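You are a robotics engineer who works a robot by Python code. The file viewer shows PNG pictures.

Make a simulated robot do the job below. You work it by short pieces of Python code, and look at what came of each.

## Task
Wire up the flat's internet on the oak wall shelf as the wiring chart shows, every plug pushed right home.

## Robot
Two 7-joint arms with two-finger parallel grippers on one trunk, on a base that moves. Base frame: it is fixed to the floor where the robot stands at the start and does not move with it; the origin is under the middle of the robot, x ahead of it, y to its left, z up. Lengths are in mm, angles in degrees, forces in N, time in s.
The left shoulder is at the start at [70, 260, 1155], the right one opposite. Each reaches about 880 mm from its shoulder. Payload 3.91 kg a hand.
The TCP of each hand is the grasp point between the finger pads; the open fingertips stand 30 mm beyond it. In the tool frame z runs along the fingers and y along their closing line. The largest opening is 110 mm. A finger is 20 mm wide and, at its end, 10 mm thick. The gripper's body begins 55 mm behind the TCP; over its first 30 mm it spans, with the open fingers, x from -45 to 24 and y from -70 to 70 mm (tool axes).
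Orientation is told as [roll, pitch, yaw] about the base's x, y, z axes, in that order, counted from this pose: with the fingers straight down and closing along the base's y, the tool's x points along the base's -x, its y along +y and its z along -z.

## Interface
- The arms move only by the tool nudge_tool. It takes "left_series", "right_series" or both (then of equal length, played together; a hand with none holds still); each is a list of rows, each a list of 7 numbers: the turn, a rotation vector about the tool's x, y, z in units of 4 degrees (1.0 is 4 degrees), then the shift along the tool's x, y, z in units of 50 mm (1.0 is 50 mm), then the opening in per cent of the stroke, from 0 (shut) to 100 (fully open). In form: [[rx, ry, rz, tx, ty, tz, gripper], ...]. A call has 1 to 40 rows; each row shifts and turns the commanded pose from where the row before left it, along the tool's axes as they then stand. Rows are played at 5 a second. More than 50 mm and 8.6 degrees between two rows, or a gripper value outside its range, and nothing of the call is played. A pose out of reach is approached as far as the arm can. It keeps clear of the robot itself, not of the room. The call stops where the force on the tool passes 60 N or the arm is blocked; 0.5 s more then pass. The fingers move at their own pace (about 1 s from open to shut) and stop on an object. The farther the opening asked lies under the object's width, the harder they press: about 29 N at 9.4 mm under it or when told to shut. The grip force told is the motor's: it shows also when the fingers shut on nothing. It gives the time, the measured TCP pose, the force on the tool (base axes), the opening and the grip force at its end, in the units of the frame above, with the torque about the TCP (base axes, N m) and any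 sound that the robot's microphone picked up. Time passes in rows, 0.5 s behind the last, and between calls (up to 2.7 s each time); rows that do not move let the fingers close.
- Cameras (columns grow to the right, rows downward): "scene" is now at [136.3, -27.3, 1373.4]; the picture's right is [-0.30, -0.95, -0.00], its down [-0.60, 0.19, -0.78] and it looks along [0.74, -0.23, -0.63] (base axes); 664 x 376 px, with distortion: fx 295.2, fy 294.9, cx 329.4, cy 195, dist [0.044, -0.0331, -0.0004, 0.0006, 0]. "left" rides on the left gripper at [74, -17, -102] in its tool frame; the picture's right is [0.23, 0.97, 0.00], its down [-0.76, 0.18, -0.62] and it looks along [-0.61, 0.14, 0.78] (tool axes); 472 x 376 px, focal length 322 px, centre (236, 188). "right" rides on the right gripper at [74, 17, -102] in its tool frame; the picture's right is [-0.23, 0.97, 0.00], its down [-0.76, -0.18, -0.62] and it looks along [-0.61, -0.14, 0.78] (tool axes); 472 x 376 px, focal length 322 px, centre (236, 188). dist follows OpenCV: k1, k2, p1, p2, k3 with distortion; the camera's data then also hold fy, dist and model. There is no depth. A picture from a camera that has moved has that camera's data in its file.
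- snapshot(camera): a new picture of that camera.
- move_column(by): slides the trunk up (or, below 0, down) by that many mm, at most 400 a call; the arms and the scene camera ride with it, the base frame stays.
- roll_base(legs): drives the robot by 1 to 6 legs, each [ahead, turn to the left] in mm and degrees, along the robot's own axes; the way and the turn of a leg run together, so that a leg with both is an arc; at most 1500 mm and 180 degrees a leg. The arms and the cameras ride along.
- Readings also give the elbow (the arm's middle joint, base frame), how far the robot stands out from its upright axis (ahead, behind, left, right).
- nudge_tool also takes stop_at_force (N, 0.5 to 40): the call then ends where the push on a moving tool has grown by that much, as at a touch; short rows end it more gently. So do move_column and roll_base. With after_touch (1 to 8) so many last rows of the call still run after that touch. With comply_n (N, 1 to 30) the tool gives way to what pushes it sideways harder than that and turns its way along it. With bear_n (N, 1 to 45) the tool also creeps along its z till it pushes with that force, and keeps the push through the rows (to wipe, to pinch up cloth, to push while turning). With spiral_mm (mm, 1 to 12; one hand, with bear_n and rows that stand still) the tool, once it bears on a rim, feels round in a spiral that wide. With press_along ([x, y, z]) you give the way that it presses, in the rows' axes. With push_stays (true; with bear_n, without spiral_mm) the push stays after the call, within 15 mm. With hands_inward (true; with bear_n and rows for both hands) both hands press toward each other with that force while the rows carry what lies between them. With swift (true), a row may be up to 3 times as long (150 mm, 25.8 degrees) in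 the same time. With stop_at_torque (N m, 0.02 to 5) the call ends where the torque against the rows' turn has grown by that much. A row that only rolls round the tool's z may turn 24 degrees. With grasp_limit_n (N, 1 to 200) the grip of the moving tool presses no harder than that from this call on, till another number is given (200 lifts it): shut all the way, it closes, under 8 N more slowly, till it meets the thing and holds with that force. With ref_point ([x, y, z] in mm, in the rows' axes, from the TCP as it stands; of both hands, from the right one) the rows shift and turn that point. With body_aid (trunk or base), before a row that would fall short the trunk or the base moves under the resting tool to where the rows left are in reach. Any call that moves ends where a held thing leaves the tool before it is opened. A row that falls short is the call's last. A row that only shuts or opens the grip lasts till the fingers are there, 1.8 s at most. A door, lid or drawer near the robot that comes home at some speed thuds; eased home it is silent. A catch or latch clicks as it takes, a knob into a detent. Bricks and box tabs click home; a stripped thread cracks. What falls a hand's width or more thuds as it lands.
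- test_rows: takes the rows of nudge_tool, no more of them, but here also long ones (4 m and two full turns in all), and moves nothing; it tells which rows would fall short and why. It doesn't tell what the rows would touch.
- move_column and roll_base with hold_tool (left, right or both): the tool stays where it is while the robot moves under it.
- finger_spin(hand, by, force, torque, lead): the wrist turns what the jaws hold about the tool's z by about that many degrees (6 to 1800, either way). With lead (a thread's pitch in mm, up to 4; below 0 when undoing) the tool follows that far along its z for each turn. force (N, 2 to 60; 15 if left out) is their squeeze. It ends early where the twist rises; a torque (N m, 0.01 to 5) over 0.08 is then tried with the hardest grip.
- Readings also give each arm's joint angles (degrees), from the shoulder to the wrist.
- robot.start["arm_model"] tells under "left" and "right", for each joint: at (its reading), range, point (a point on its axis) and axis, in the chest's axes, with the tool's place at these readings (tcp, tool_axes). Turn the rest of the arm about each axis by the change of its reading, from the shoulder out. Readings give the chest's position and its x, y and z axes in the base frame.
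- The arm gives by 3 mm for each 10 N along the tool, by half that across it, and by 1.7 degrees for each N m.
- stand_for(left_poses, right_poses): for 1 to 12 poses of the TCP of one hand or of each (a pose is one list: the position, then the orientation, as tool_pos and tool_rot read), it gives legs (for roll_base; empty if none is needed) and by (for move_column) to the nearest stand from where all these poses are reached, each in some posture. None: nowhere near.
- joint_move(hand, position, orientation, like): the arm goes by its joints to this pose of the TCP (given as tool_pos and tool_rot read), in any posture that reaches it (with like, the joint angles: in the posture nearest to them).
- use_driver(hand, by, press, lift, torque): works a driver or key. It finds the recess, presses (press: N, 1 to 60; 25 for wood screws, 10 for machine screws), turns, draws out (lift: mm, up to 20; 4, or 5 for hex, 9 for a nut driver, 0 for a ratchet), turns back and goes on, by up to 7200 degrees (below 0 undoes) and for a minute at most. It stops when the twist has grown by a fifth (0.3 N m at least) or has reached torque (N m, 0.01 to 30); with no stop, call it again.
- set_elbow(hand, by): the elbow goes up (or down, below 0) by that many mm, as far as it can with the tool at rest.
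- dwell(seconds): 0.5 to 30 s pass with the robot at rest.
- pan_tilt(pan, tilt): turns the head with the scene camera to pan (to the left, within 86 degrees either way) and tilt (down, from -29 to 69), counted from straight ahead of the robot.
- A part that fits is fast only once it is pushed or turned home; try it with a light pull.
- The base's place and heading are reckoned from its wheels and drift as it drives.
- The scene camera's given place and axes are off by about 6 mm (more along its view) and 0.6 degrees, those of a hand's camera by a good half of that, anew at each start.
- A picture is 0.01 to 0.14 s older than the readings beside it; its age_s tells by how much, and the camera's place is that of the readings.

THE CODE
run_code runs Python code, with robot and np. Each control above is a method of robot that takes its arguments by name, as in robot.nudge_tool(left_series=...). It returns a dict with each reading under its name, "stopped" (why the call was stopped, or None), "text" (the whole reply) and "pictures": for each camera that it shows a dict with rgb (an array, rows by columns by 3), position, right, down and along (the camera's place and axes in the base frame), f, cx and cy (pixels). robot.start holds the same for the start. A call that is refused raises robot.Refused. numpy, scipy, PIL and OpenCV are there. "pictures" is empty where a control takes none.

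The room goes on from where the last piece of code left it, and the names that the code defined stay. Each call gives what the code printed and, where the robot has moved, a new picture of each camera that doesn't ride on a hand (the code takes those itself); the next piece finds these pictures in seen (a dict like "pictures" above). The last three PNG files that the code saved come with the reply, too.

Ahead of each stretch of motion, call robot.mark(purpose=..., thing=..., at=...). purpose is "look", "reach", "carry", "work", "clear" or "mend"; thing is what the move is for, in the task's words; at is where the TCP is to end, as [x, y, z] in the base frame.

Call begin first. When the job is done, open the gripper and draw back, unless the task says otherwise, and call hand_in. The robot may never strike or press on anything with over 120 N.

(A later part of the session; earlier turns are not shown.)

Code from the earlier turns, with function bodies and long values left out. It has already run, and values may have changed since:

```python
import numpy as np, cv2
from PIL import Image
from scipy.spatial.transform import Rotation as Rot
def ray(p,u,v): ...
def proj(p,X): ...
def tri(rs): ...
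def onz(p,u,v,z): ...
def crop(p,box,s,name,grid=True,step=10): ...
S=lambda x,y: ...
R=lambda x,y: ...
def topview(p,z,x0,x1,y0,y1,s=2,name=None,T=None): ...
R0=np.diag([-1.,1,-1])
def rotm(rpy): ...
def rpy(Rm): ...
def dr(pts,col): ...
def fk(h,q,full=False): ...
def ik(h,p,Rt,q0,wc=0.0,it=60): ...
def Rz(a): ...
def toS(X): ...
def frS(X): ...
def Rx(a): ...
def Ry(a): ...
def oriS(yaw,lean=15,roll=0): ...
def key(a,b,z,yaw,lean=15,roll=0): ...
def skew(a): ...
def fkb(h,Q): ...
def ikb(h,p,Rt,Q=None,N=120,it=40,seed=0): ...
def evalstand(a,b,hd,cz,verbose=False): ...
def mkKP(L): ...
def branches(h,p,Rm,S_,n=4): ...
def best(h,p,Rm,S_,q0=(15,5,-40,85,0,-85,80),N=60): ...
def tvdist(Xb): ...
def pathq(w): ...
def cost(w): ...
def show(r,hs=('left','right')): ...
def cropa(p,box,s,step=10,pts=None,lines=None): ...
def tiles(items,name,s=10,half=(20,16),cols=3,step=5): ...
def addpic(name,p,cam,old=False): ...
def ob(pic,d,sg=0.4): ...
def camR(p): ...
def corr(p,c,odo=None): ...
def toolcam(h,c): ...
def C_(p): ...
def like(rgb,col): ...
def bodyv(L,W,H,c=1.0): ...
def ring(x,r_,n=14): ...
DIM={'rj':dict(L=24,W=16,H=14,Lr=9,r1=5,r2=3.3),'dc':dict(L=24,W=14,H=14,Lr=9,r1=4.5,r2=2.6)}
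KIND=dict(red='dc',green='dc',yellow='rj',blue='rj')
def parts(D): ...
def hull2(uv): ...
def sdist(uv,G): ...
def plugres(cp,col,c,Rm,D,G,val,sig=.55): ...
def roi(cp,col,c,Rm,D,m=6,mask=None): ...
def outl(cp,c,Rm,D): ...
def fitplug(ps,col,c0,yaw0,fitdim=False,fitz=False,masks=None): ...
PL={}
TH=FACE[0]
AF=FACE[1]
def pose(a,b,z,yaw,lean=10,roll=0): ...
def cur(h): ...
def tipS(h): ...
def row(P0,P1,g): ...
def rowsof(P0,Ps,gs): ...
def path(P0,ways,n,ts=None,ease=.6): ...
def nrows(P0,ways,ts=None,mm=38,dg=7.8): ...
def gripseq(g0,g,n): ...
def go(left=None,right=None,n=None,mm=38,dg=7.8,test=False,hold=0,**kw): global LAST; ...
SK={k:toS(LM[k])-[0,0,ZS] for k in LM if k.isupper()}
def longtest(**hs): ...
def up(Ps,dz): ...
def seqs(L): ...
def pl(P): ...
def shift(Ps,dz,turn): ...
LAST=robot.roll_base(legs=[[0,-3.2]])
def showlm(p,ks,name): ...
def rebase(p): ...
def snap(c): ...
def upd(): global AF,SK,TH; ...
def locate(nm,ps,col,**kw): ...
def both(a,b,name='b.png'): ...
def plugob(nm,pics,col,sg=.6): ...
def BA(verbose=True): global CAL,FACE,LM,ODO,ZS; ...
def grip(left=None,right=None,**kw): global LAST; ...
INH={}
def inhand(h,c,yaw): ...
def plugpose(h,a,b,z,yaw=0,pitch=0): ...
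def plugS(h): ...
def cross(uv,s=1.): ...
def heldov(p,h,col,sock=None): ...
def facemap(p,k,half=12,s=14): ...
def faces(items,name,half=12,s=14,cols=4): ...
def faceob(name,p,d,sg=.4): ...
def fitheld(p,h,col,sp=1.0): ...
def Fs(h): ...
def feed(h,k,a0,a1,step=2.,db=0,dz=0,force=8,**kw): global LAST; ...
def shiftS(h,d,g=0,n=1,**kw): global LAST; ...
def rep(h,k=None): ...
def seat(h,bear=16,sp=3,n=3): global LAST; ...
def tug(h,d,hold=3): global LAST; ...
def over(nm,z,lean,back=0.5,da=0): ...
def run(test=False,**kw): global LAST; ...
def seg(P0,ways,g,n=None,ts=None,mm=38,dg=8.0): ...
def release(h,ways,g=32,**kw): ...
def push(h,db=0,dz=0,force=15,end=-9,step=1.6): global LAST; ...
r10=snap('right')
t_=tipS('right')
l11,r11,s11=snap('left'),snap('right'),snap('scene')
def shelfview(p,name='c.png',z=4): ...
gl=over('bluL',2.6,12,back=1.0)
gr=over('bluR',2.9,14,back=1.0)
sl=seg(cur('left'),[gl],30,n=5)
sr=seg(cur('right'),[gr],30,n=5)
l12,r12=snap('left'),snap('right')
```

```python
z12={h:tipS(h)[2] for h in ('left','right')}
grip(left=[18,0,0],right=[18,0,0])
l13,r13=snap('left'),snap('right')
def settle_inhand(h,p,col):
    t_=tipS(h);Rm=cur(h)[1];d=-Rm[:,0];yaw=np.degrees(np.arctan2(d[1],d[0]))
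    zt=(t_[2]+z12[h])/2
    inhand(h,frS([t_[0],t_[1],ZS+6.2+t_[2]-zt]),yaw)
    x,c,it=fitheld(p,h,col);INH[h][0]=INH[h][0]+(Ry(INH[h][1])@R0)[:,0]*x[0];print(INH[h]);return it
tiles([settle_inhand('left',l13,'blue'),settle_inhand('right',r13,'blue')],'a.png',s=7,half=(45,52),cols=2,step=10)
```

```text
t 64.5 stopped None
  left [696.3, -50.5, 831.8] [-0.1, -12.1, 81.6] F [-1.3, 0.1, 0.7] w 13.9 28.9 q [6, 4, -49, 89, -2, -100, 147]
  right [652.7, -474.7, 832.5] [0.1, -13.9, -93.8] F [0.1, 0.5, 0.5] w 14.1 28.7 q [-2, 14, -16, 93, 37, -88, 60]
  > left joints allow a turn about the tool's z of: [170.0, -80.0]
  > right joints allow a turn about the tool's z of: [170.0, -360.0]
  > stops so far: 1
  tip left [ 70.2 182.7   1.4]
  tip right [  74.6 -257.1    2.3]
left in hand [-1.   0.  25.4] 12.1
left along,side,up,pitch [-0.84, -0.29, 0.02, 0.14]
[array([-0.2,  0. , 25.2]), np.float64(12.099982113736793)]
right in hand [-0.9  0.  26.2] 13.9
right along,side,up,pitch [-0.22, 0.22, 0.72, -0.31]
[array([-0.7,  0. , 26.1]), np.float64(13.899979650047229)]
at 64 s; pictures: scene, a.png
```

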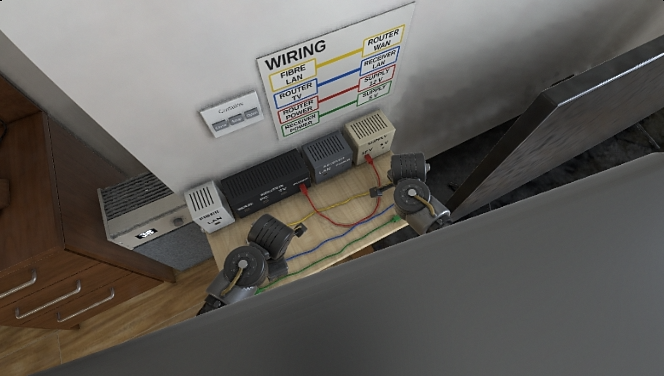

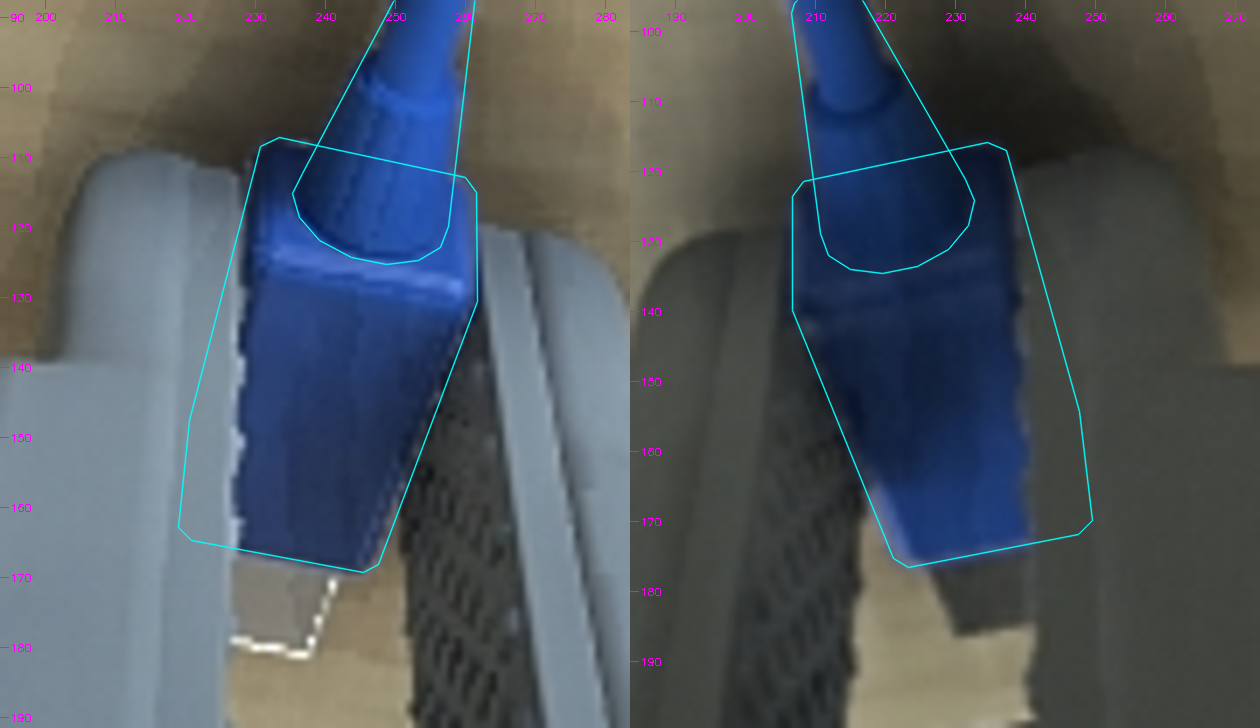

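```python
for h,uv,sy in (('left',(237.6,181.4),1),('right',(230,186.6),-1)):
    tc=toolcam(h,CAL[h]);o_,d_=ray(tc,*uv);ct,lean=INH[h];Rp=Ry(lean)@R0
    o_=Rp.T@(o_-ct);d_=Rp.T@d_;print(h,o_+d_*(3.9-o_[2])/d_[2])
DZ=1.1
wl=[plugpose('left',84,181,42,82),plugpose('left',165,172,70,58),plugpose('left',194,75,56,6),plugpose('left',208,SK['TV'][1],SK['TV'][2]+DZ)]
wr=[plugpose('right',88,-250,52,-82),plugpose('right',165,-222,85,-56),plugpose('right',194,-135,64,-6),plugpose('right',205,-120,50,0)]
ts=[0,.17,.47,.86,1]
n=max(nrows(cur('left'),wl,ts,dg=8.2),nrows(cur('right'),wr,ts,dg=8.2))
sl=seg(cur('left'),wl,0,n,ts);sr=seg(cur('right'),wr,0,n,ts)
run(left=sl,right=sr,test=True)
longtest(left=wl+[plugpose('left',230,SK['TV'][1],40)],right=wr+[wr[-1]])
longtest(left=wl,right=wr[:3]+[plugpose('right',208,SK['RL'][1],40)])
```

```text
left [24.5  4.6  3.9]
right [24.7 -5.2  3.9]
25 every row is in reach
every row is in reach
every row is in reach
at 64 s; pictures: scene
```

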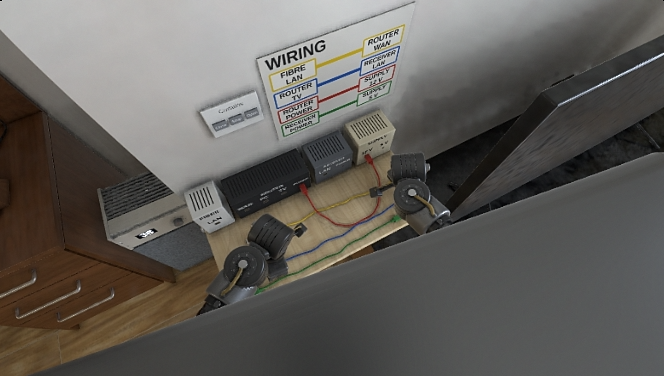

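```python
wl[-1]=plugpose('left',207,SK['TV'][1],SK['TV'][2]+DZ);sl=seg(cur('left'),wl,0,n,ts)
robot.mark(purpose="carry",thing="blue cable to ROUTER TV and RECEIVER LAN",at=wl[-1][0].round().tolist())
run(left=sl+[sl[-1]],right=sr);rep('left')
l14,r14,s14=snap('left'),snap('right'),snap('scene');both(l14,r14)
faces([(l14,'TV'),(l14,'PC'),(l14,'WAN'),(l14,'RL')],'a.png',cols=4)
shelfview(s14)
```

```text
t 69.7 stopped None
  left [813.1, -181.4, 866.0] [-0.1, -12.2, -6.5] F [0.1, 0.2, 0.8] w 13.9 28.9 q [26, -6, -48, 68, -33, -81, 88]
  right [791.2, -359.7, 877.3] [-0.2, -13.6, -6.6] F [-0.3, 0.0, 0.0] w 14.1 29.0 q [6, -1, -7, 91, 0, -84, 0]
  > left joints allow a turn about the tool's z of: [360.0, -60.0]
  > right joints allow a turn about the tool's z of: [110.0, -320.0]
  > stops so far: 1
  tip left [207.   59.4  35.6] err [-0.9 -1.3  0.5]
  tip right [ 206.  -120.2   47.1] err [ 0.9 -0.1  1. ]
  plug [206.2  59.5  40.3] TV gap body-face 18.5 off [-1.3  1.6] F [0.1 0.2 0.8] T [0.05, -0.03, 0.0]
at 70 s; pictures: scene, b.png, a.png, c.png
```

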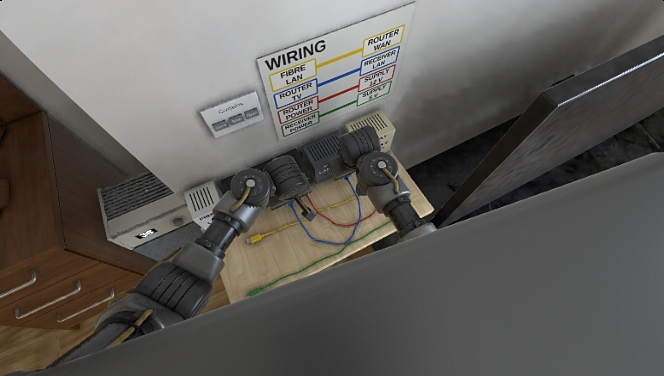

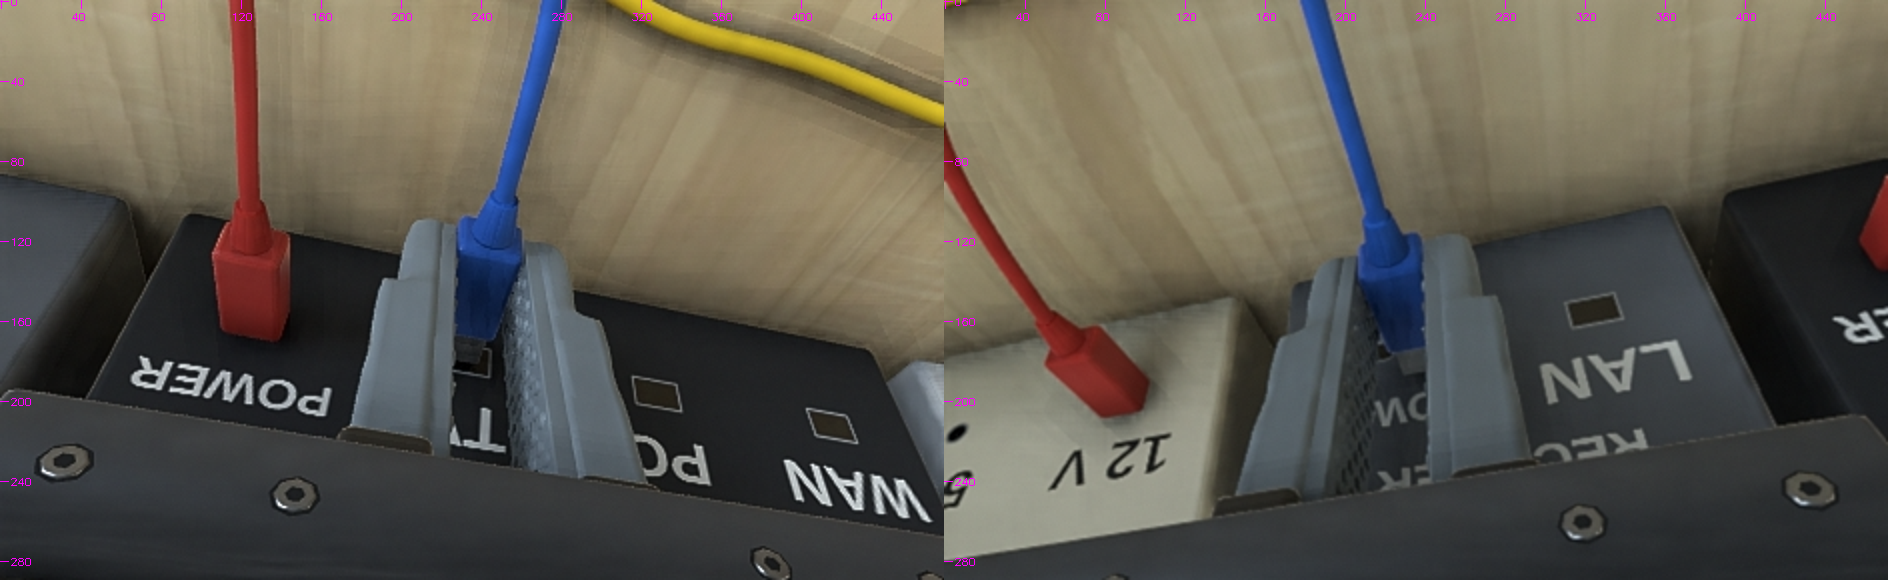

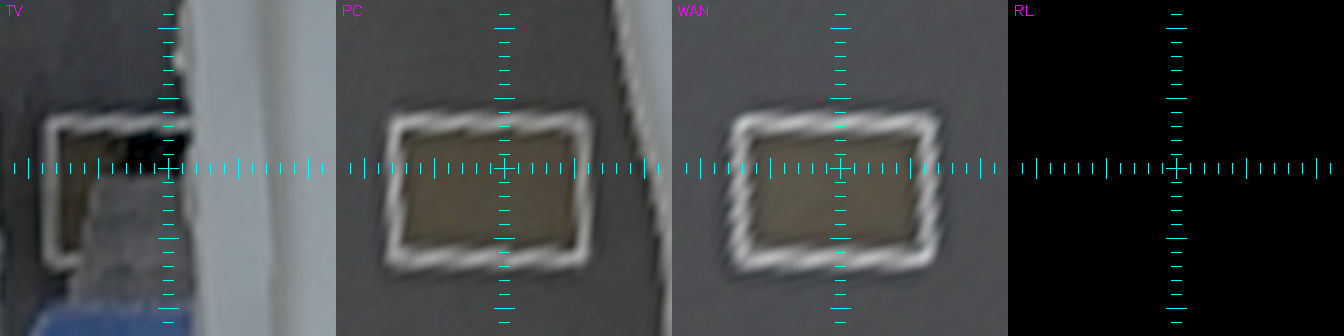

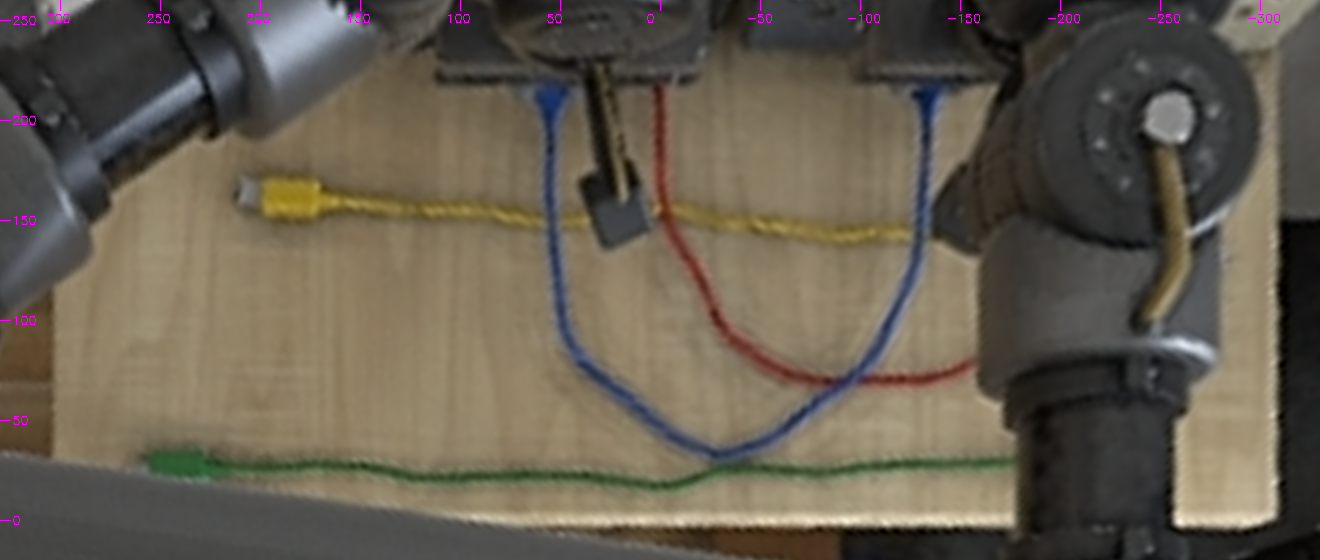

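```python
def camcheck(h,p):
    q=robot.snapshot(camera=h)['pictures'][h];d=(q['position']-p['position'])@Rz(TH)
    print(h,'given-rebased',d,np.degrees(Rot.from_matrix(camR(q)@camR(p).T).as_rotvec())@Rz(TH))
camcheck('left',l14);camcheck('right',r14)
x,c,it=fitheld(l14,'left','blue');x2,c2,it2=fitheld(r14,'right','blue')
def seated(p,k,col):
    cp=C_(p);c=frS([AF-13.15,SK[k][1],ZS+SK[k][2]]);return (p,*proj(cp,c)[0],outl(cp,c,Rz(TH),DIM[KIND[col]])[:1])
tiles([it,seated(l14,'PW','red'),seated(r14,'V12','red')],'a.png',s=5,half=(45,52),cols=3,step=10)
faces([(r14,'RL'),(r14,'V5')],'b.png',cols=2)
print(LAST['chest position'])
```

```text
left given-rebased [-1.  -1.   1.1] [ 0.1 -0.1  0.1]
right given-rebased [ 1.2  1.8 -1.2] [0.2 0.1 0.1]
left along,side,up,pitch [0.5, -0.32, 0.2, -3.15]
right along,side,up,pitch [0.52, -0.12, 0.22, -0.25]
[364.8, -35.0, 1425.2]
at 70 s; pictures: a.png, b.png
```

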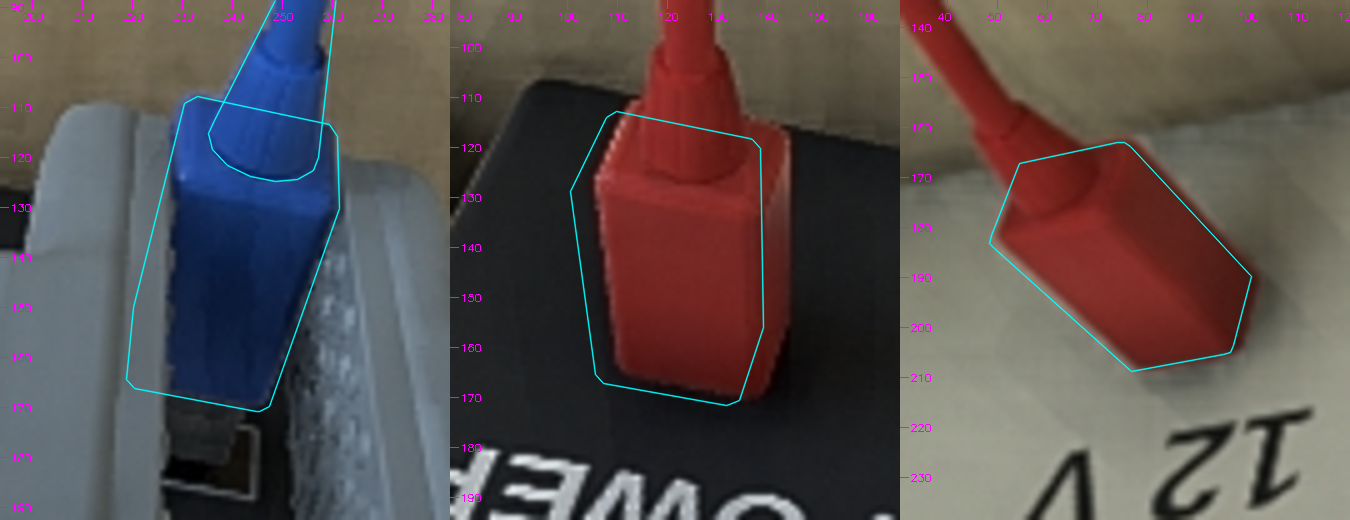

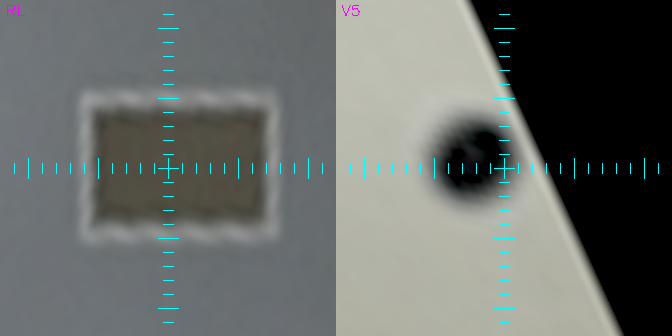

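```python
def nudgeS(h,d,n=2,hold=1,g=0):
    global LAST
    p,Rm=cur(h);t=Rm.T@(Rz(TH)@np.array(d,float))/50/n
    LAST=robot.nudge_tool(**{h+'_series':[[0,0,0,*map(float,t),g]]*n+[[0,0,0,0,0,0,g]]*hold});show(LAST,[h]);rep(h)
robot.mark(purpose="work",thing="blue plug into ROUTER TV",at=plugpose('left',AF-13.15,*SK['TV'][1:])[0].round().tolist())
nudgeS('left',[4,2.9,-2.4])
l15=snap('left');camcheck('left',l15);faces([(l15,'TV'),(l15,'PC'),(l15,'WAN')],'a.png',cols=3,s=20)
```

```text
t 70.5 stopped None
  left [817.2, -180.2, 865.1] [-0.2, -12.2, -6.5] F [0.5, 0.1, -0.7] w 13.9 29.1 q [26, -5, -48, 67, -33, -80, 88]
  > left joints allow a turn about the tool's z of: [360.0, -70.0]
  > stops so far: 1
  plug [210.1  61.1  39.4] TV gap body-face 14.6 off [0.3 0.7] F [ 0.5  0.2 -0.7] T [0.0, 0.01, -0.04]
left given-rebased [-0.4 -0.2  0.8] [0.1 0.  0.2]
at 71 s; pictures: scene, a.png
```

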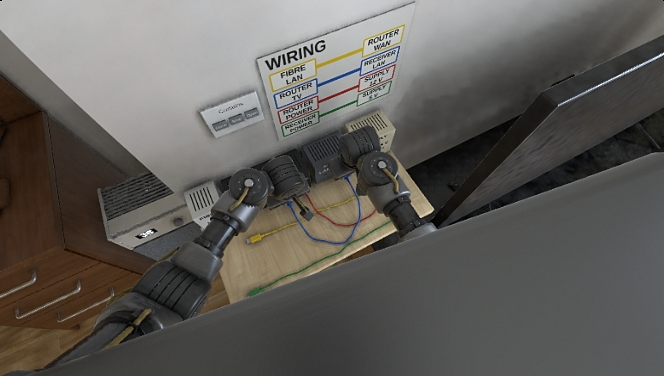

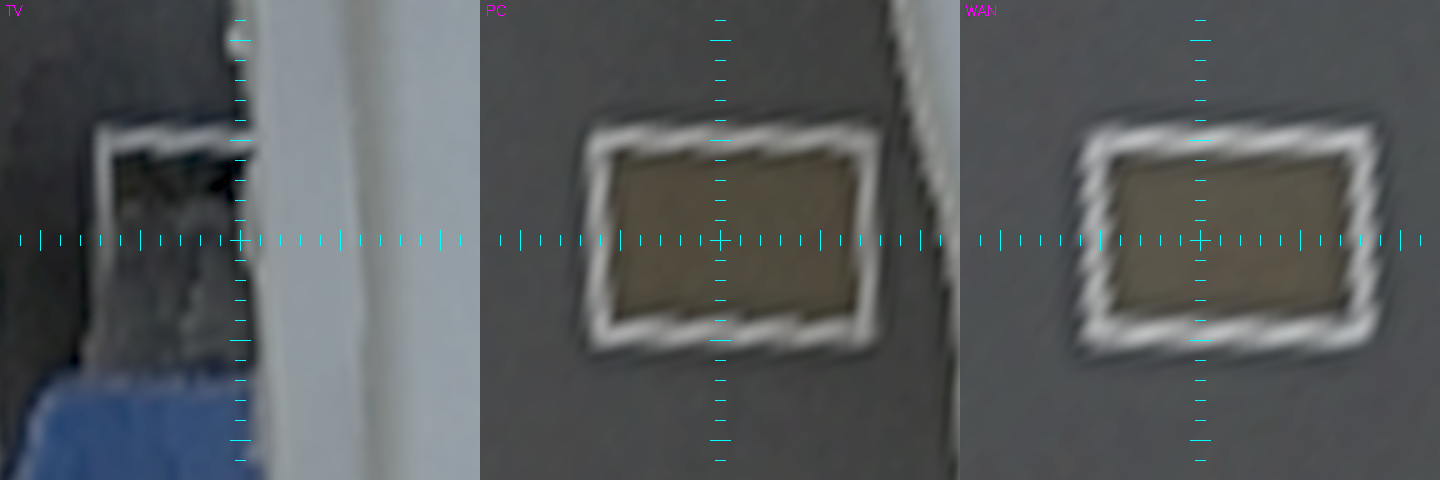

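```python
push('left',-.3,-.1,force=16,end=-10)
l16=snap('left');tiles([(l16,236,160)],'a.png',s=7,half=(60,60),cols=1,step=10)
```

```text
t 74.1 stopped stopped in row 15 (left hand): the force on the tool changed by as much as was asked; the commanded pose now lies on the row's line, as far along as the tool got
  left [829.6, -181.4, 866.4] [0.1, -11.7, -6.7] F [-4.1, 1.0, 1.3] w 13.9 28.7 q [27, -6, -46, 64, -33, -79, 86]
  > left joints allow a turn about the tool's z of: [360.0, -60.0]
  > heard: snap
  > stops so far: 1
  > stopped in row 15 (left hand): the force on the tool changed by as much as was asked; the commanded pose now lies on the row's line, as far along as the tool got
  plug [222.4  61.4  40.7] TV gap body-face 2.4 off [0.6 1.9] F [-4.2  0.5  1.3] T [0.05, 0.12, 0.02]
at 74 s; pictures: scene, a.png
```

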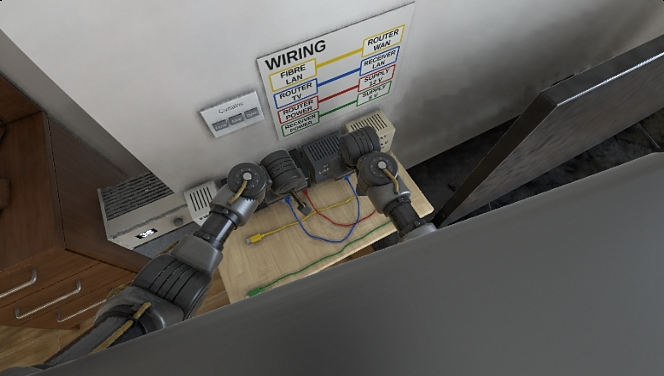

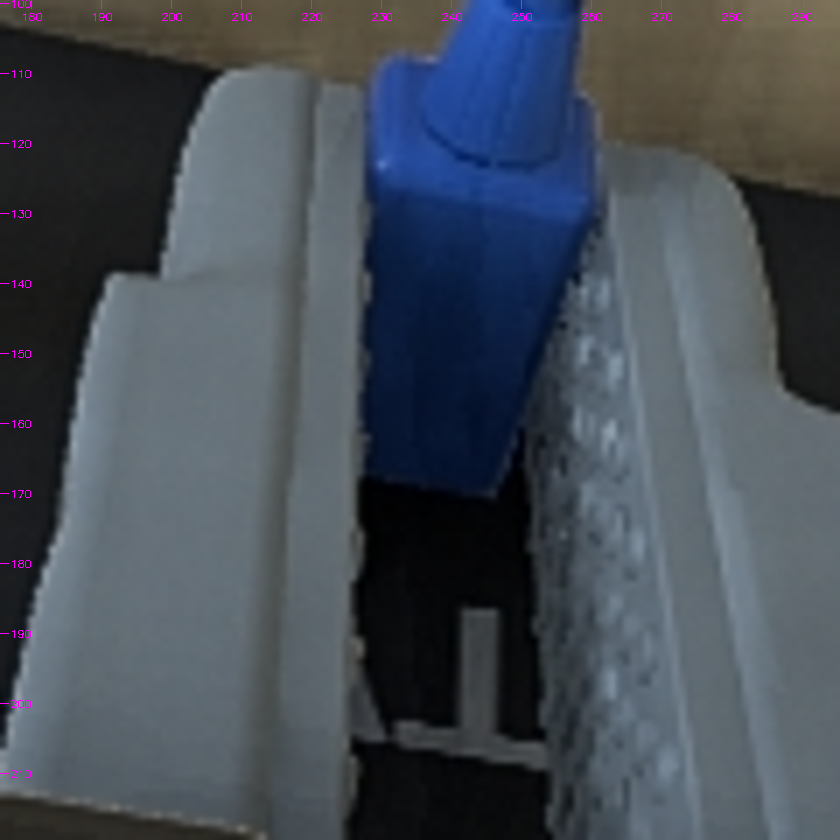

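```python
t_=tipS('left')
sl=release('left',[pose(t_[0]-6,t_[1]+3,t_[2]+24,0,12),pose(190,150,66,28,10),over('yelL',42,9)])
P0=cur('right')
sr=[(P0,0)]*6+seg(P0,[plugpose('right',208,SK['RL'][1]-.5,SK['RL'][2]+1.0)],0,n=8)
robot.mark(purpose="clear",thing="blue plug in ROUTER TV, on to the yellow cable's plug",at=sl[-1][0][0].round().tolist())
run(left=sl,right=sr,test=True)
run(left=sl,right=sr);rep('right')
l17,r17=snap('left'),snap('right');both(l17,r17);camcheck('right',r17)
faces([(r17,'RL'),(r17,'RP')],'a.png',cols=2,s=20)
```

```text
20 every row is in reach
t 79.5 stopped None
  left [787.2, -56.4, 871.0] [-0.4, -9.0, 79.6] F [0.0, -1.1, 0.2] w 32.0 0.0 q [11, 0, -37, 87, -2, -101, 132]
  right [798.9, -315.0, 865.7] [0.3, -13.8, -6.3] F [-0.6, -0.1, -1.1] w 14.1 28.6 q [7, -1, -15, 88, 3, -81, 4]
  > left joints allow a turn about the tool's z of: [140.0, -100.0]
  > right joints allow a turn about the tool's z of: [80.0, -330.0]
  > stops so far: 1
  tip left [161.5 185.5  40.3] err [ 1.3  0.8 -1.7]
  tip right [208.7 -74.7  35.5] err [ 0.6 -1.3 -0.3]
  plug [208.5 -74.7  39.4] RL gap body-face 16.2 off [-1.7  0.7] F [-0.6 -0.2 -1.1] T [-0.01, 0.01, 0.0]
right given-rebased [ 3.1  2.4 -0.5] [0.1 0.1 0.1]
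at 80 s; pictures: scene, b.png, a.png
```

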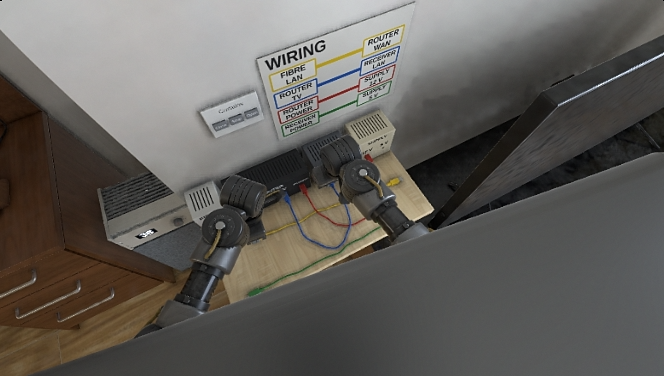

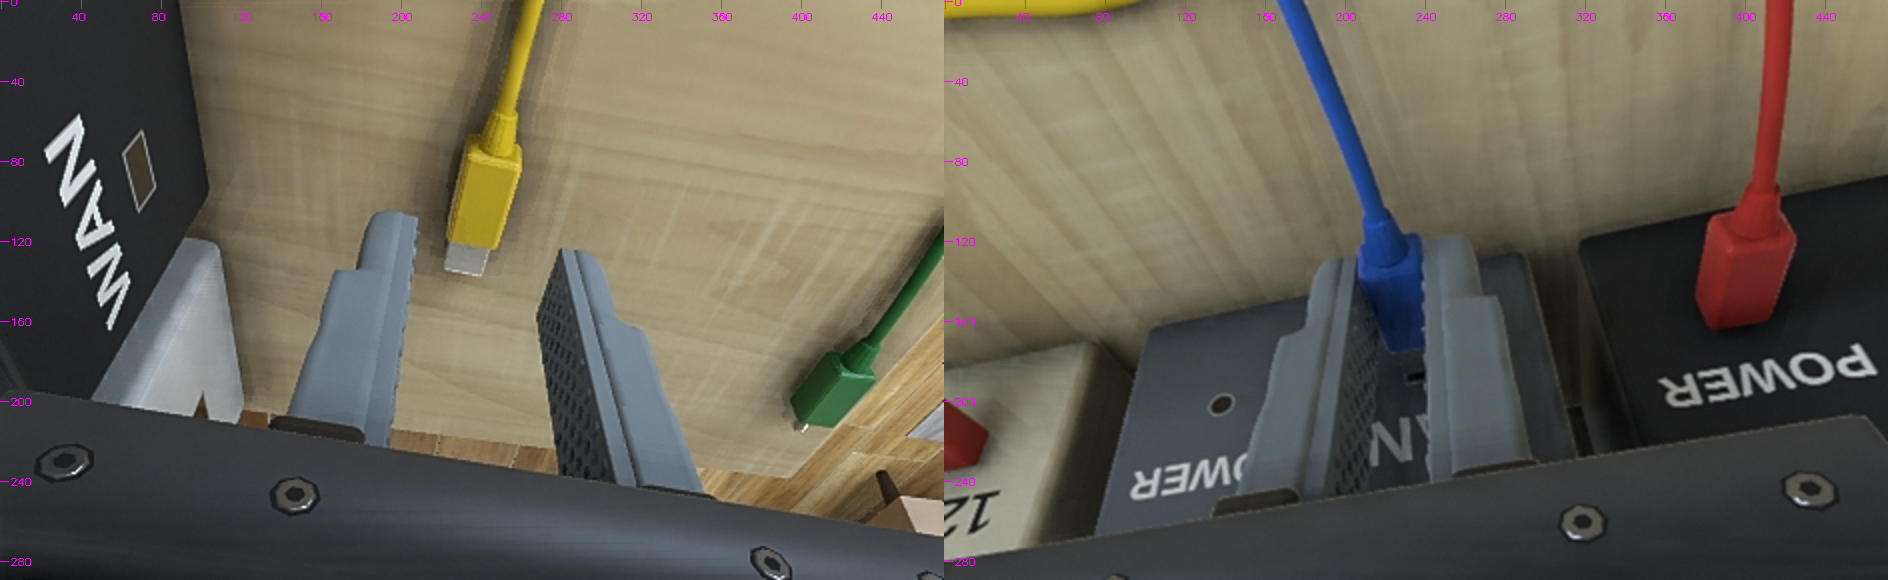

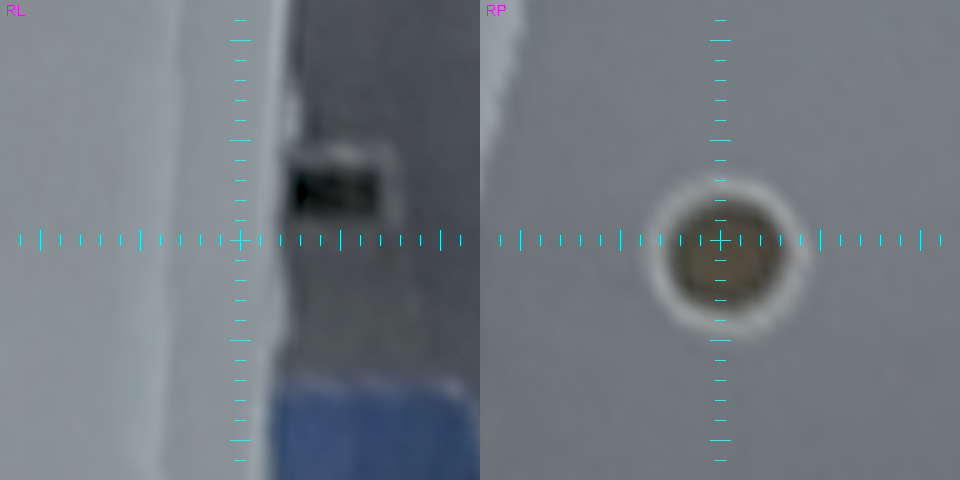

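```python
robot.mark(purpose="work",thing="blue plug into RECEIVER LAN",at=plugpose('right',AF-13.15,*SK['RL'][1:])[0].round().tolist())
push('right',.8,-.7,force=16,end=-10)
r18=snap('right');tiles([(r18,226,165)],'a.png',s=7,half=(60,60),cols=1,step=10)
```

```text
t 81.7 stopped stopped in row 8 (right hand): the force on the tool changed by as much as was asked; the commanded pose now lies on the row's line, as far along as the tool got
  right [804.2, -312.9, 866.8] [0.0, -13.7, -6.2] F [1.3, -0.4, 1.8] w 14.1 28.4 q [8, -1, -16, 87, 4, -81, 4]
  > right joints allow a turn about the tool's z of: [70.0, -330.0]
  > stops so far: 1
  > stopped in row 8 (right hand): the force on the tool changed by as much as was asked; the commanded pose now lies on the row's line, as far along as the tool got
  plug [213.5 -72.1  40.5] RL gap body-face 11.2 off [0.9 1.7] F [ 1.3 -0.3  1.8] T [-0.01, -0.09, -0.02]
at 82 s; pictures: scene, a.png
```

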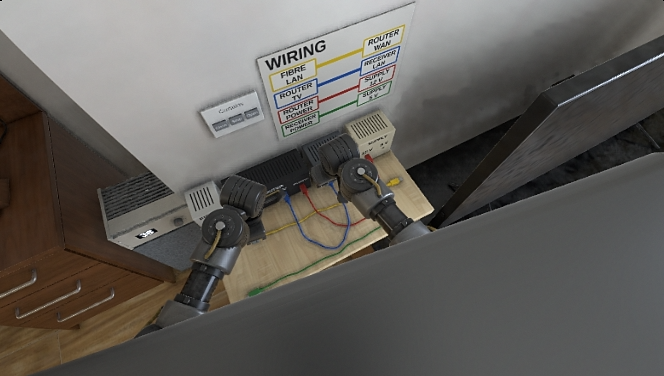

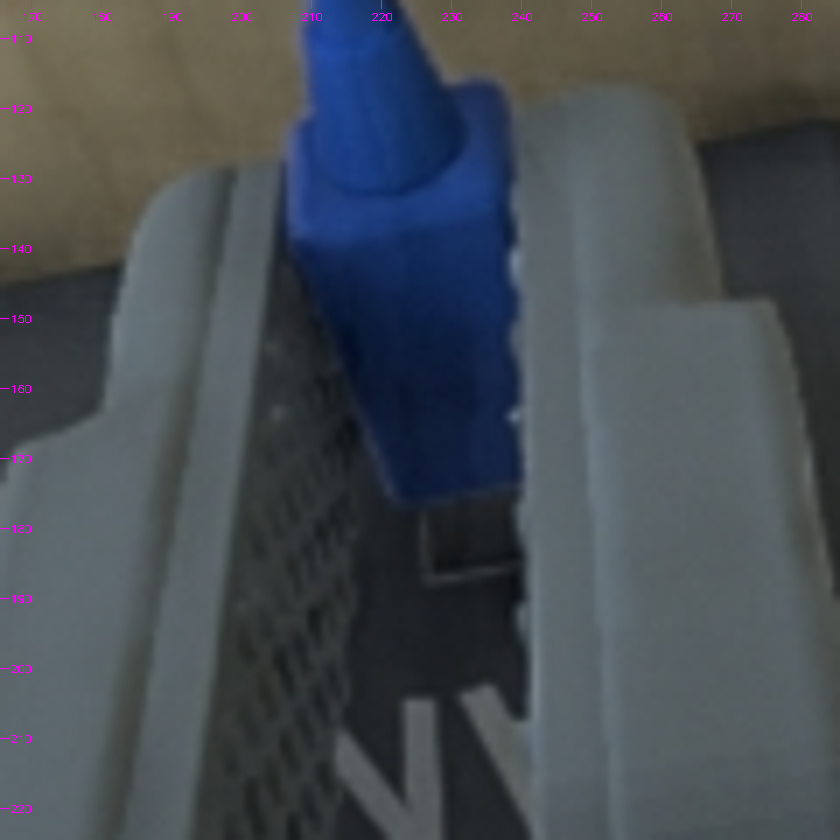

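```python
seat('right',bear=17,sp=2.5)
r18=snap('right');tiles([(r18,226,165)],'a.png',s=7,half=(60,60),cols=1,step=10)
```

```text
t 85.5 stopped stopped in row 3 (right hand): it sank and bears again, or is held from two sides; the commanded pose is now the measured one
  right [814.0, -314.4, 868.3] [0.4, -10.1, -6.6] F [-4.8, 0.0, 3.0] w 14.1 29.0 q [11, -2, -14, 83, 3, -85, 4]
  > right joints allow a turn about the tool's z of: [80.0, -330.0]
  > the right tool went since the first touch: [7.8, -1.1, 2.0]
  > heard: snap
  > stops so far: 1
  > stopped in row 3 (right hand): it sank and bears again, or is held from two sides; the commanded pose is now the measured one
  plug [221.8 -72.4  41.6] RL gap body-face 2.9 off [0.6 2.9] F [-4.8 -0.5  3. ] T [-0.03, -0.02, 0.03]
at 86 s; pictures: scene, a.png
```

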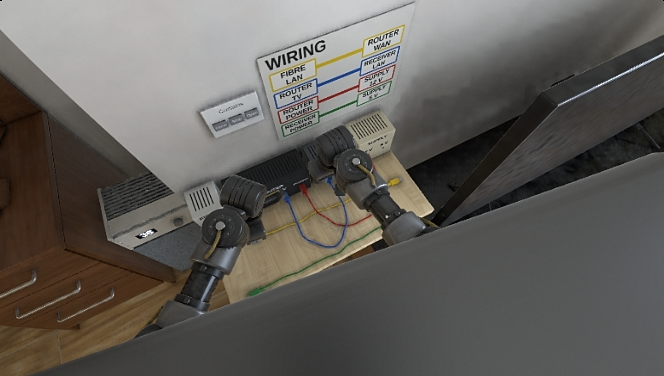

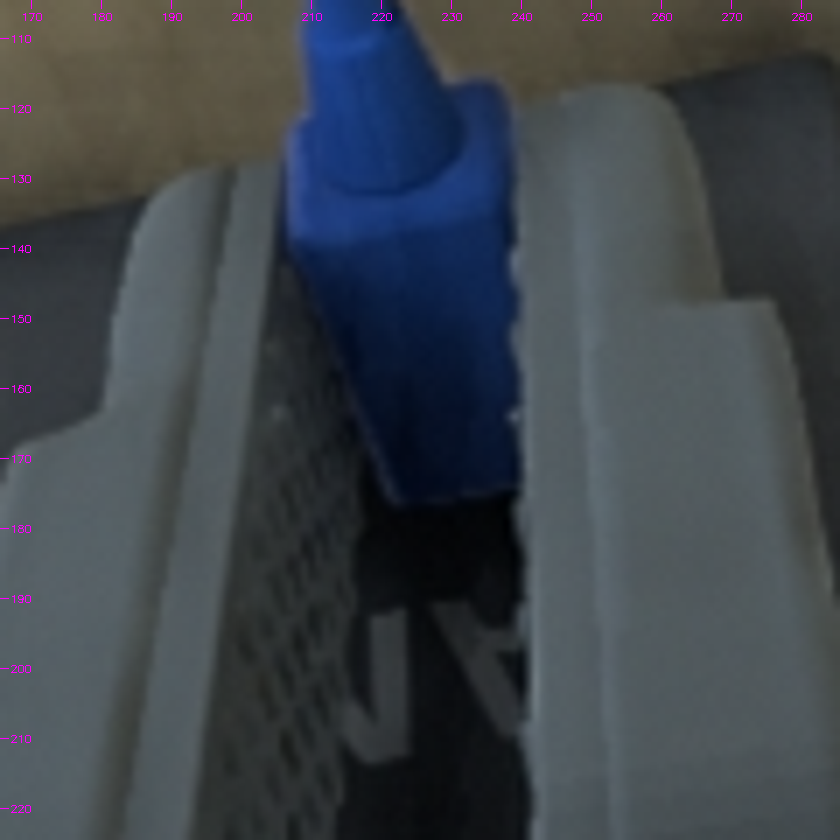

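```python
t_=tipS('right')
sr=release('right',[pose(t_[0]-6,t_[1]-1,t_[2]+24,0,11),pose(180,-170,72,-38,13),pose(142,-243,58,-80,14),over('yelR',42,14)])
robot.mark(purpose="clear",thing="blue plug in RECEIVER LAN, on to the yellow cable's plug",at=sr[-1][0][0].round().tolist())
run(right=sr,test=True)
run(right=sr+[sr[-1]])
l19,r19,s19=snap('left'),snap('right'),snap('scene');both(l19,r19)
PL['grnL']=(onz(C_(l19),417,193,ZS+6),84)
tiles(locate('yelL',[l19],'yellow')+locate('yelR',[r19],'yellow')+locate('grnL',[l19],'green'),'a.png',s=5,half=(45,55),cols=3,step=10)
shelfview(s19)
```

```text
23 every row is in reach
t 91.2 stopped None
  right [714.7, -477.5, 870.9] [0.1, -13.7, -99.8] F [0.5, 0.4, 0.6] w 31.6 0.1 q [9, 15, -23, 88, 42, -96, 64]
  > right joints allow a turn about the tool's z of: [140.0, -330.0]
  > stops so far: 1
  tip right [ 135.8 -252.9   40.7] err [ 3.  -0.5 -1.3]
yelL [161.6 186.1   6.2] 86.7 0.154 
yelR [ 133.9 -253.9    6.2] -94.5 0.156 
grnL [ 27.8 241.7   6.2] 90.6 0.187
at 91 s; pictures: scene, b.png, a.png, c.png
```

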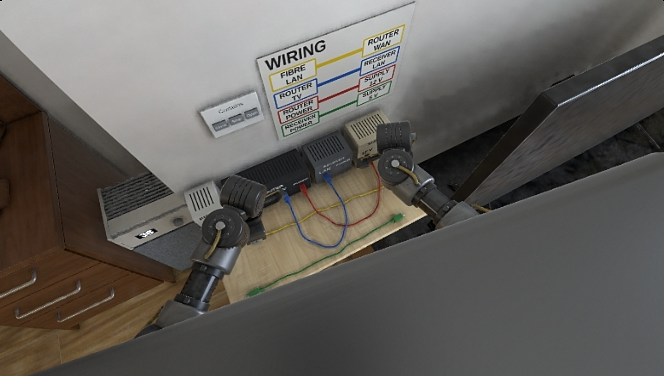

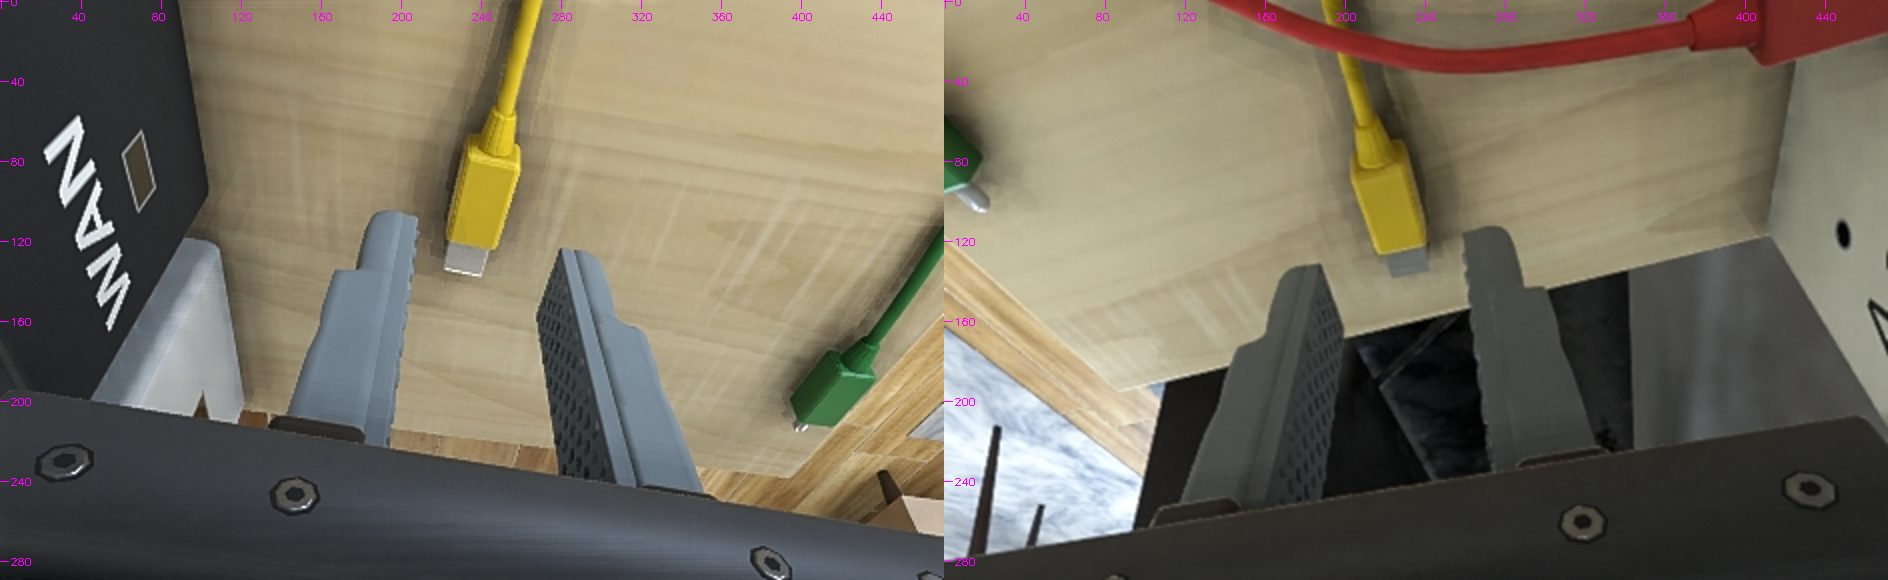

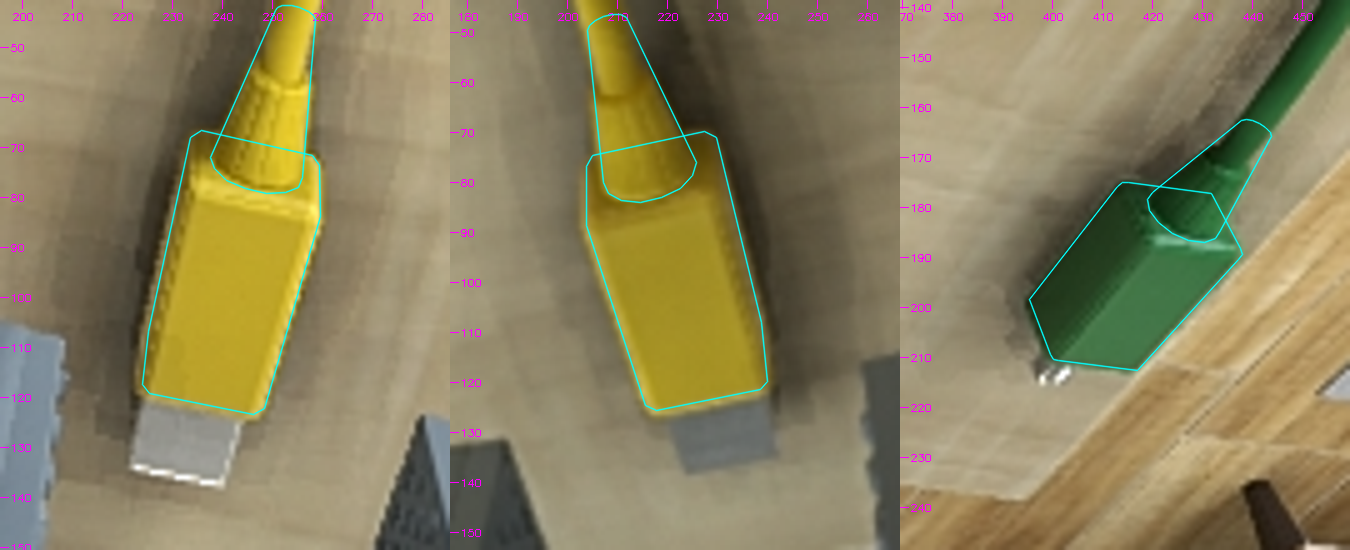

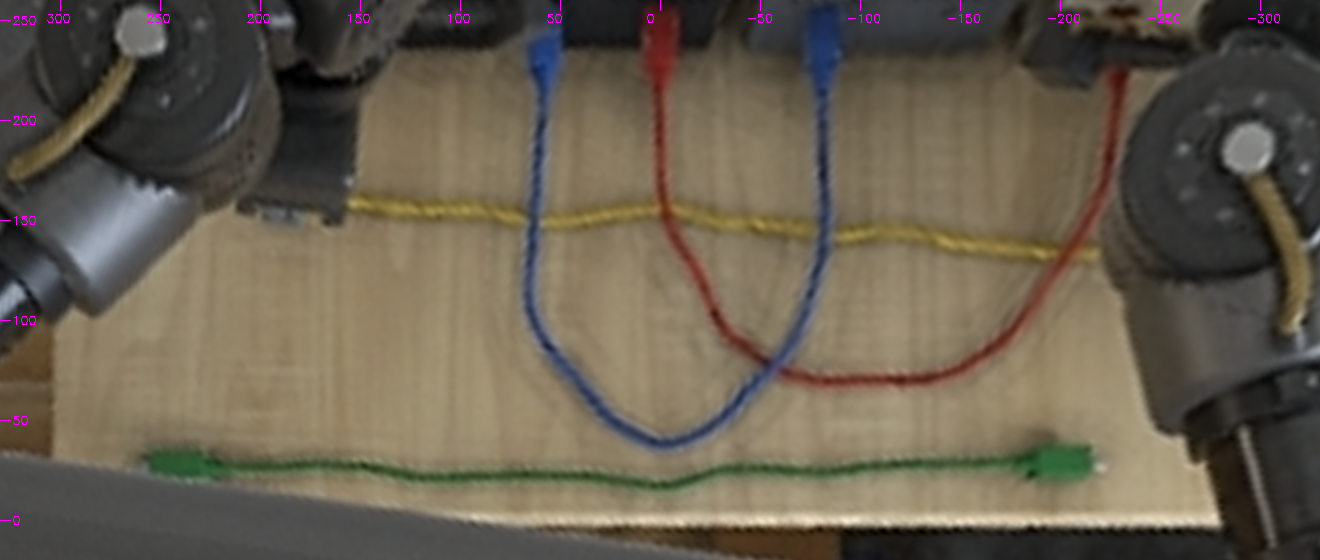

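```python
gl=over('yelL',2.6,12,back=1.5);gr=over('yelR',2.9,15,back=1.5)
robot.mark(purpose="reach",thing="yellow cable's plugs",at=gl[0].round().tolist())
sl=seg(cur('left'),[gl],30,n=5);sr=seg(cur('right'),[gr],30,n=5)
run(left=sl,right=sr,stop_at_force=8)
l20,r20=snap('left'),snap('right');both(l20,r20)
```

```text
t 93.2 stopped None
  left [786.8, -60.0, 832.3] [0.2, -12.0, 80.0] F [0.0, 0.5, 0.3] w 30.0 0.1 q [13, 0, -41, 77, 0, -96, 134]
  right [713.0, -476.1, 831.4] [-0.4, -15.3, -100.9] F [0.5, -1.5, -1.2] w 29.9 0.0 q [9, 11, -21, 80, 41, -88, 64]
  > left joints allow a turn about the tool's z of: [360.0, -90.0]
  > right joints allow a turn about the tool's z of: [140.0, -360.0]
  > stops so far: 1
  tip left [161.2 183.4   1.9] err [-0.3 -1.2 -0.7]
  tip right [ 133.5 -252.4    1.4] err [-0.3  0.1 -1.6]
at 93 s; pictures: scene, b.png
```

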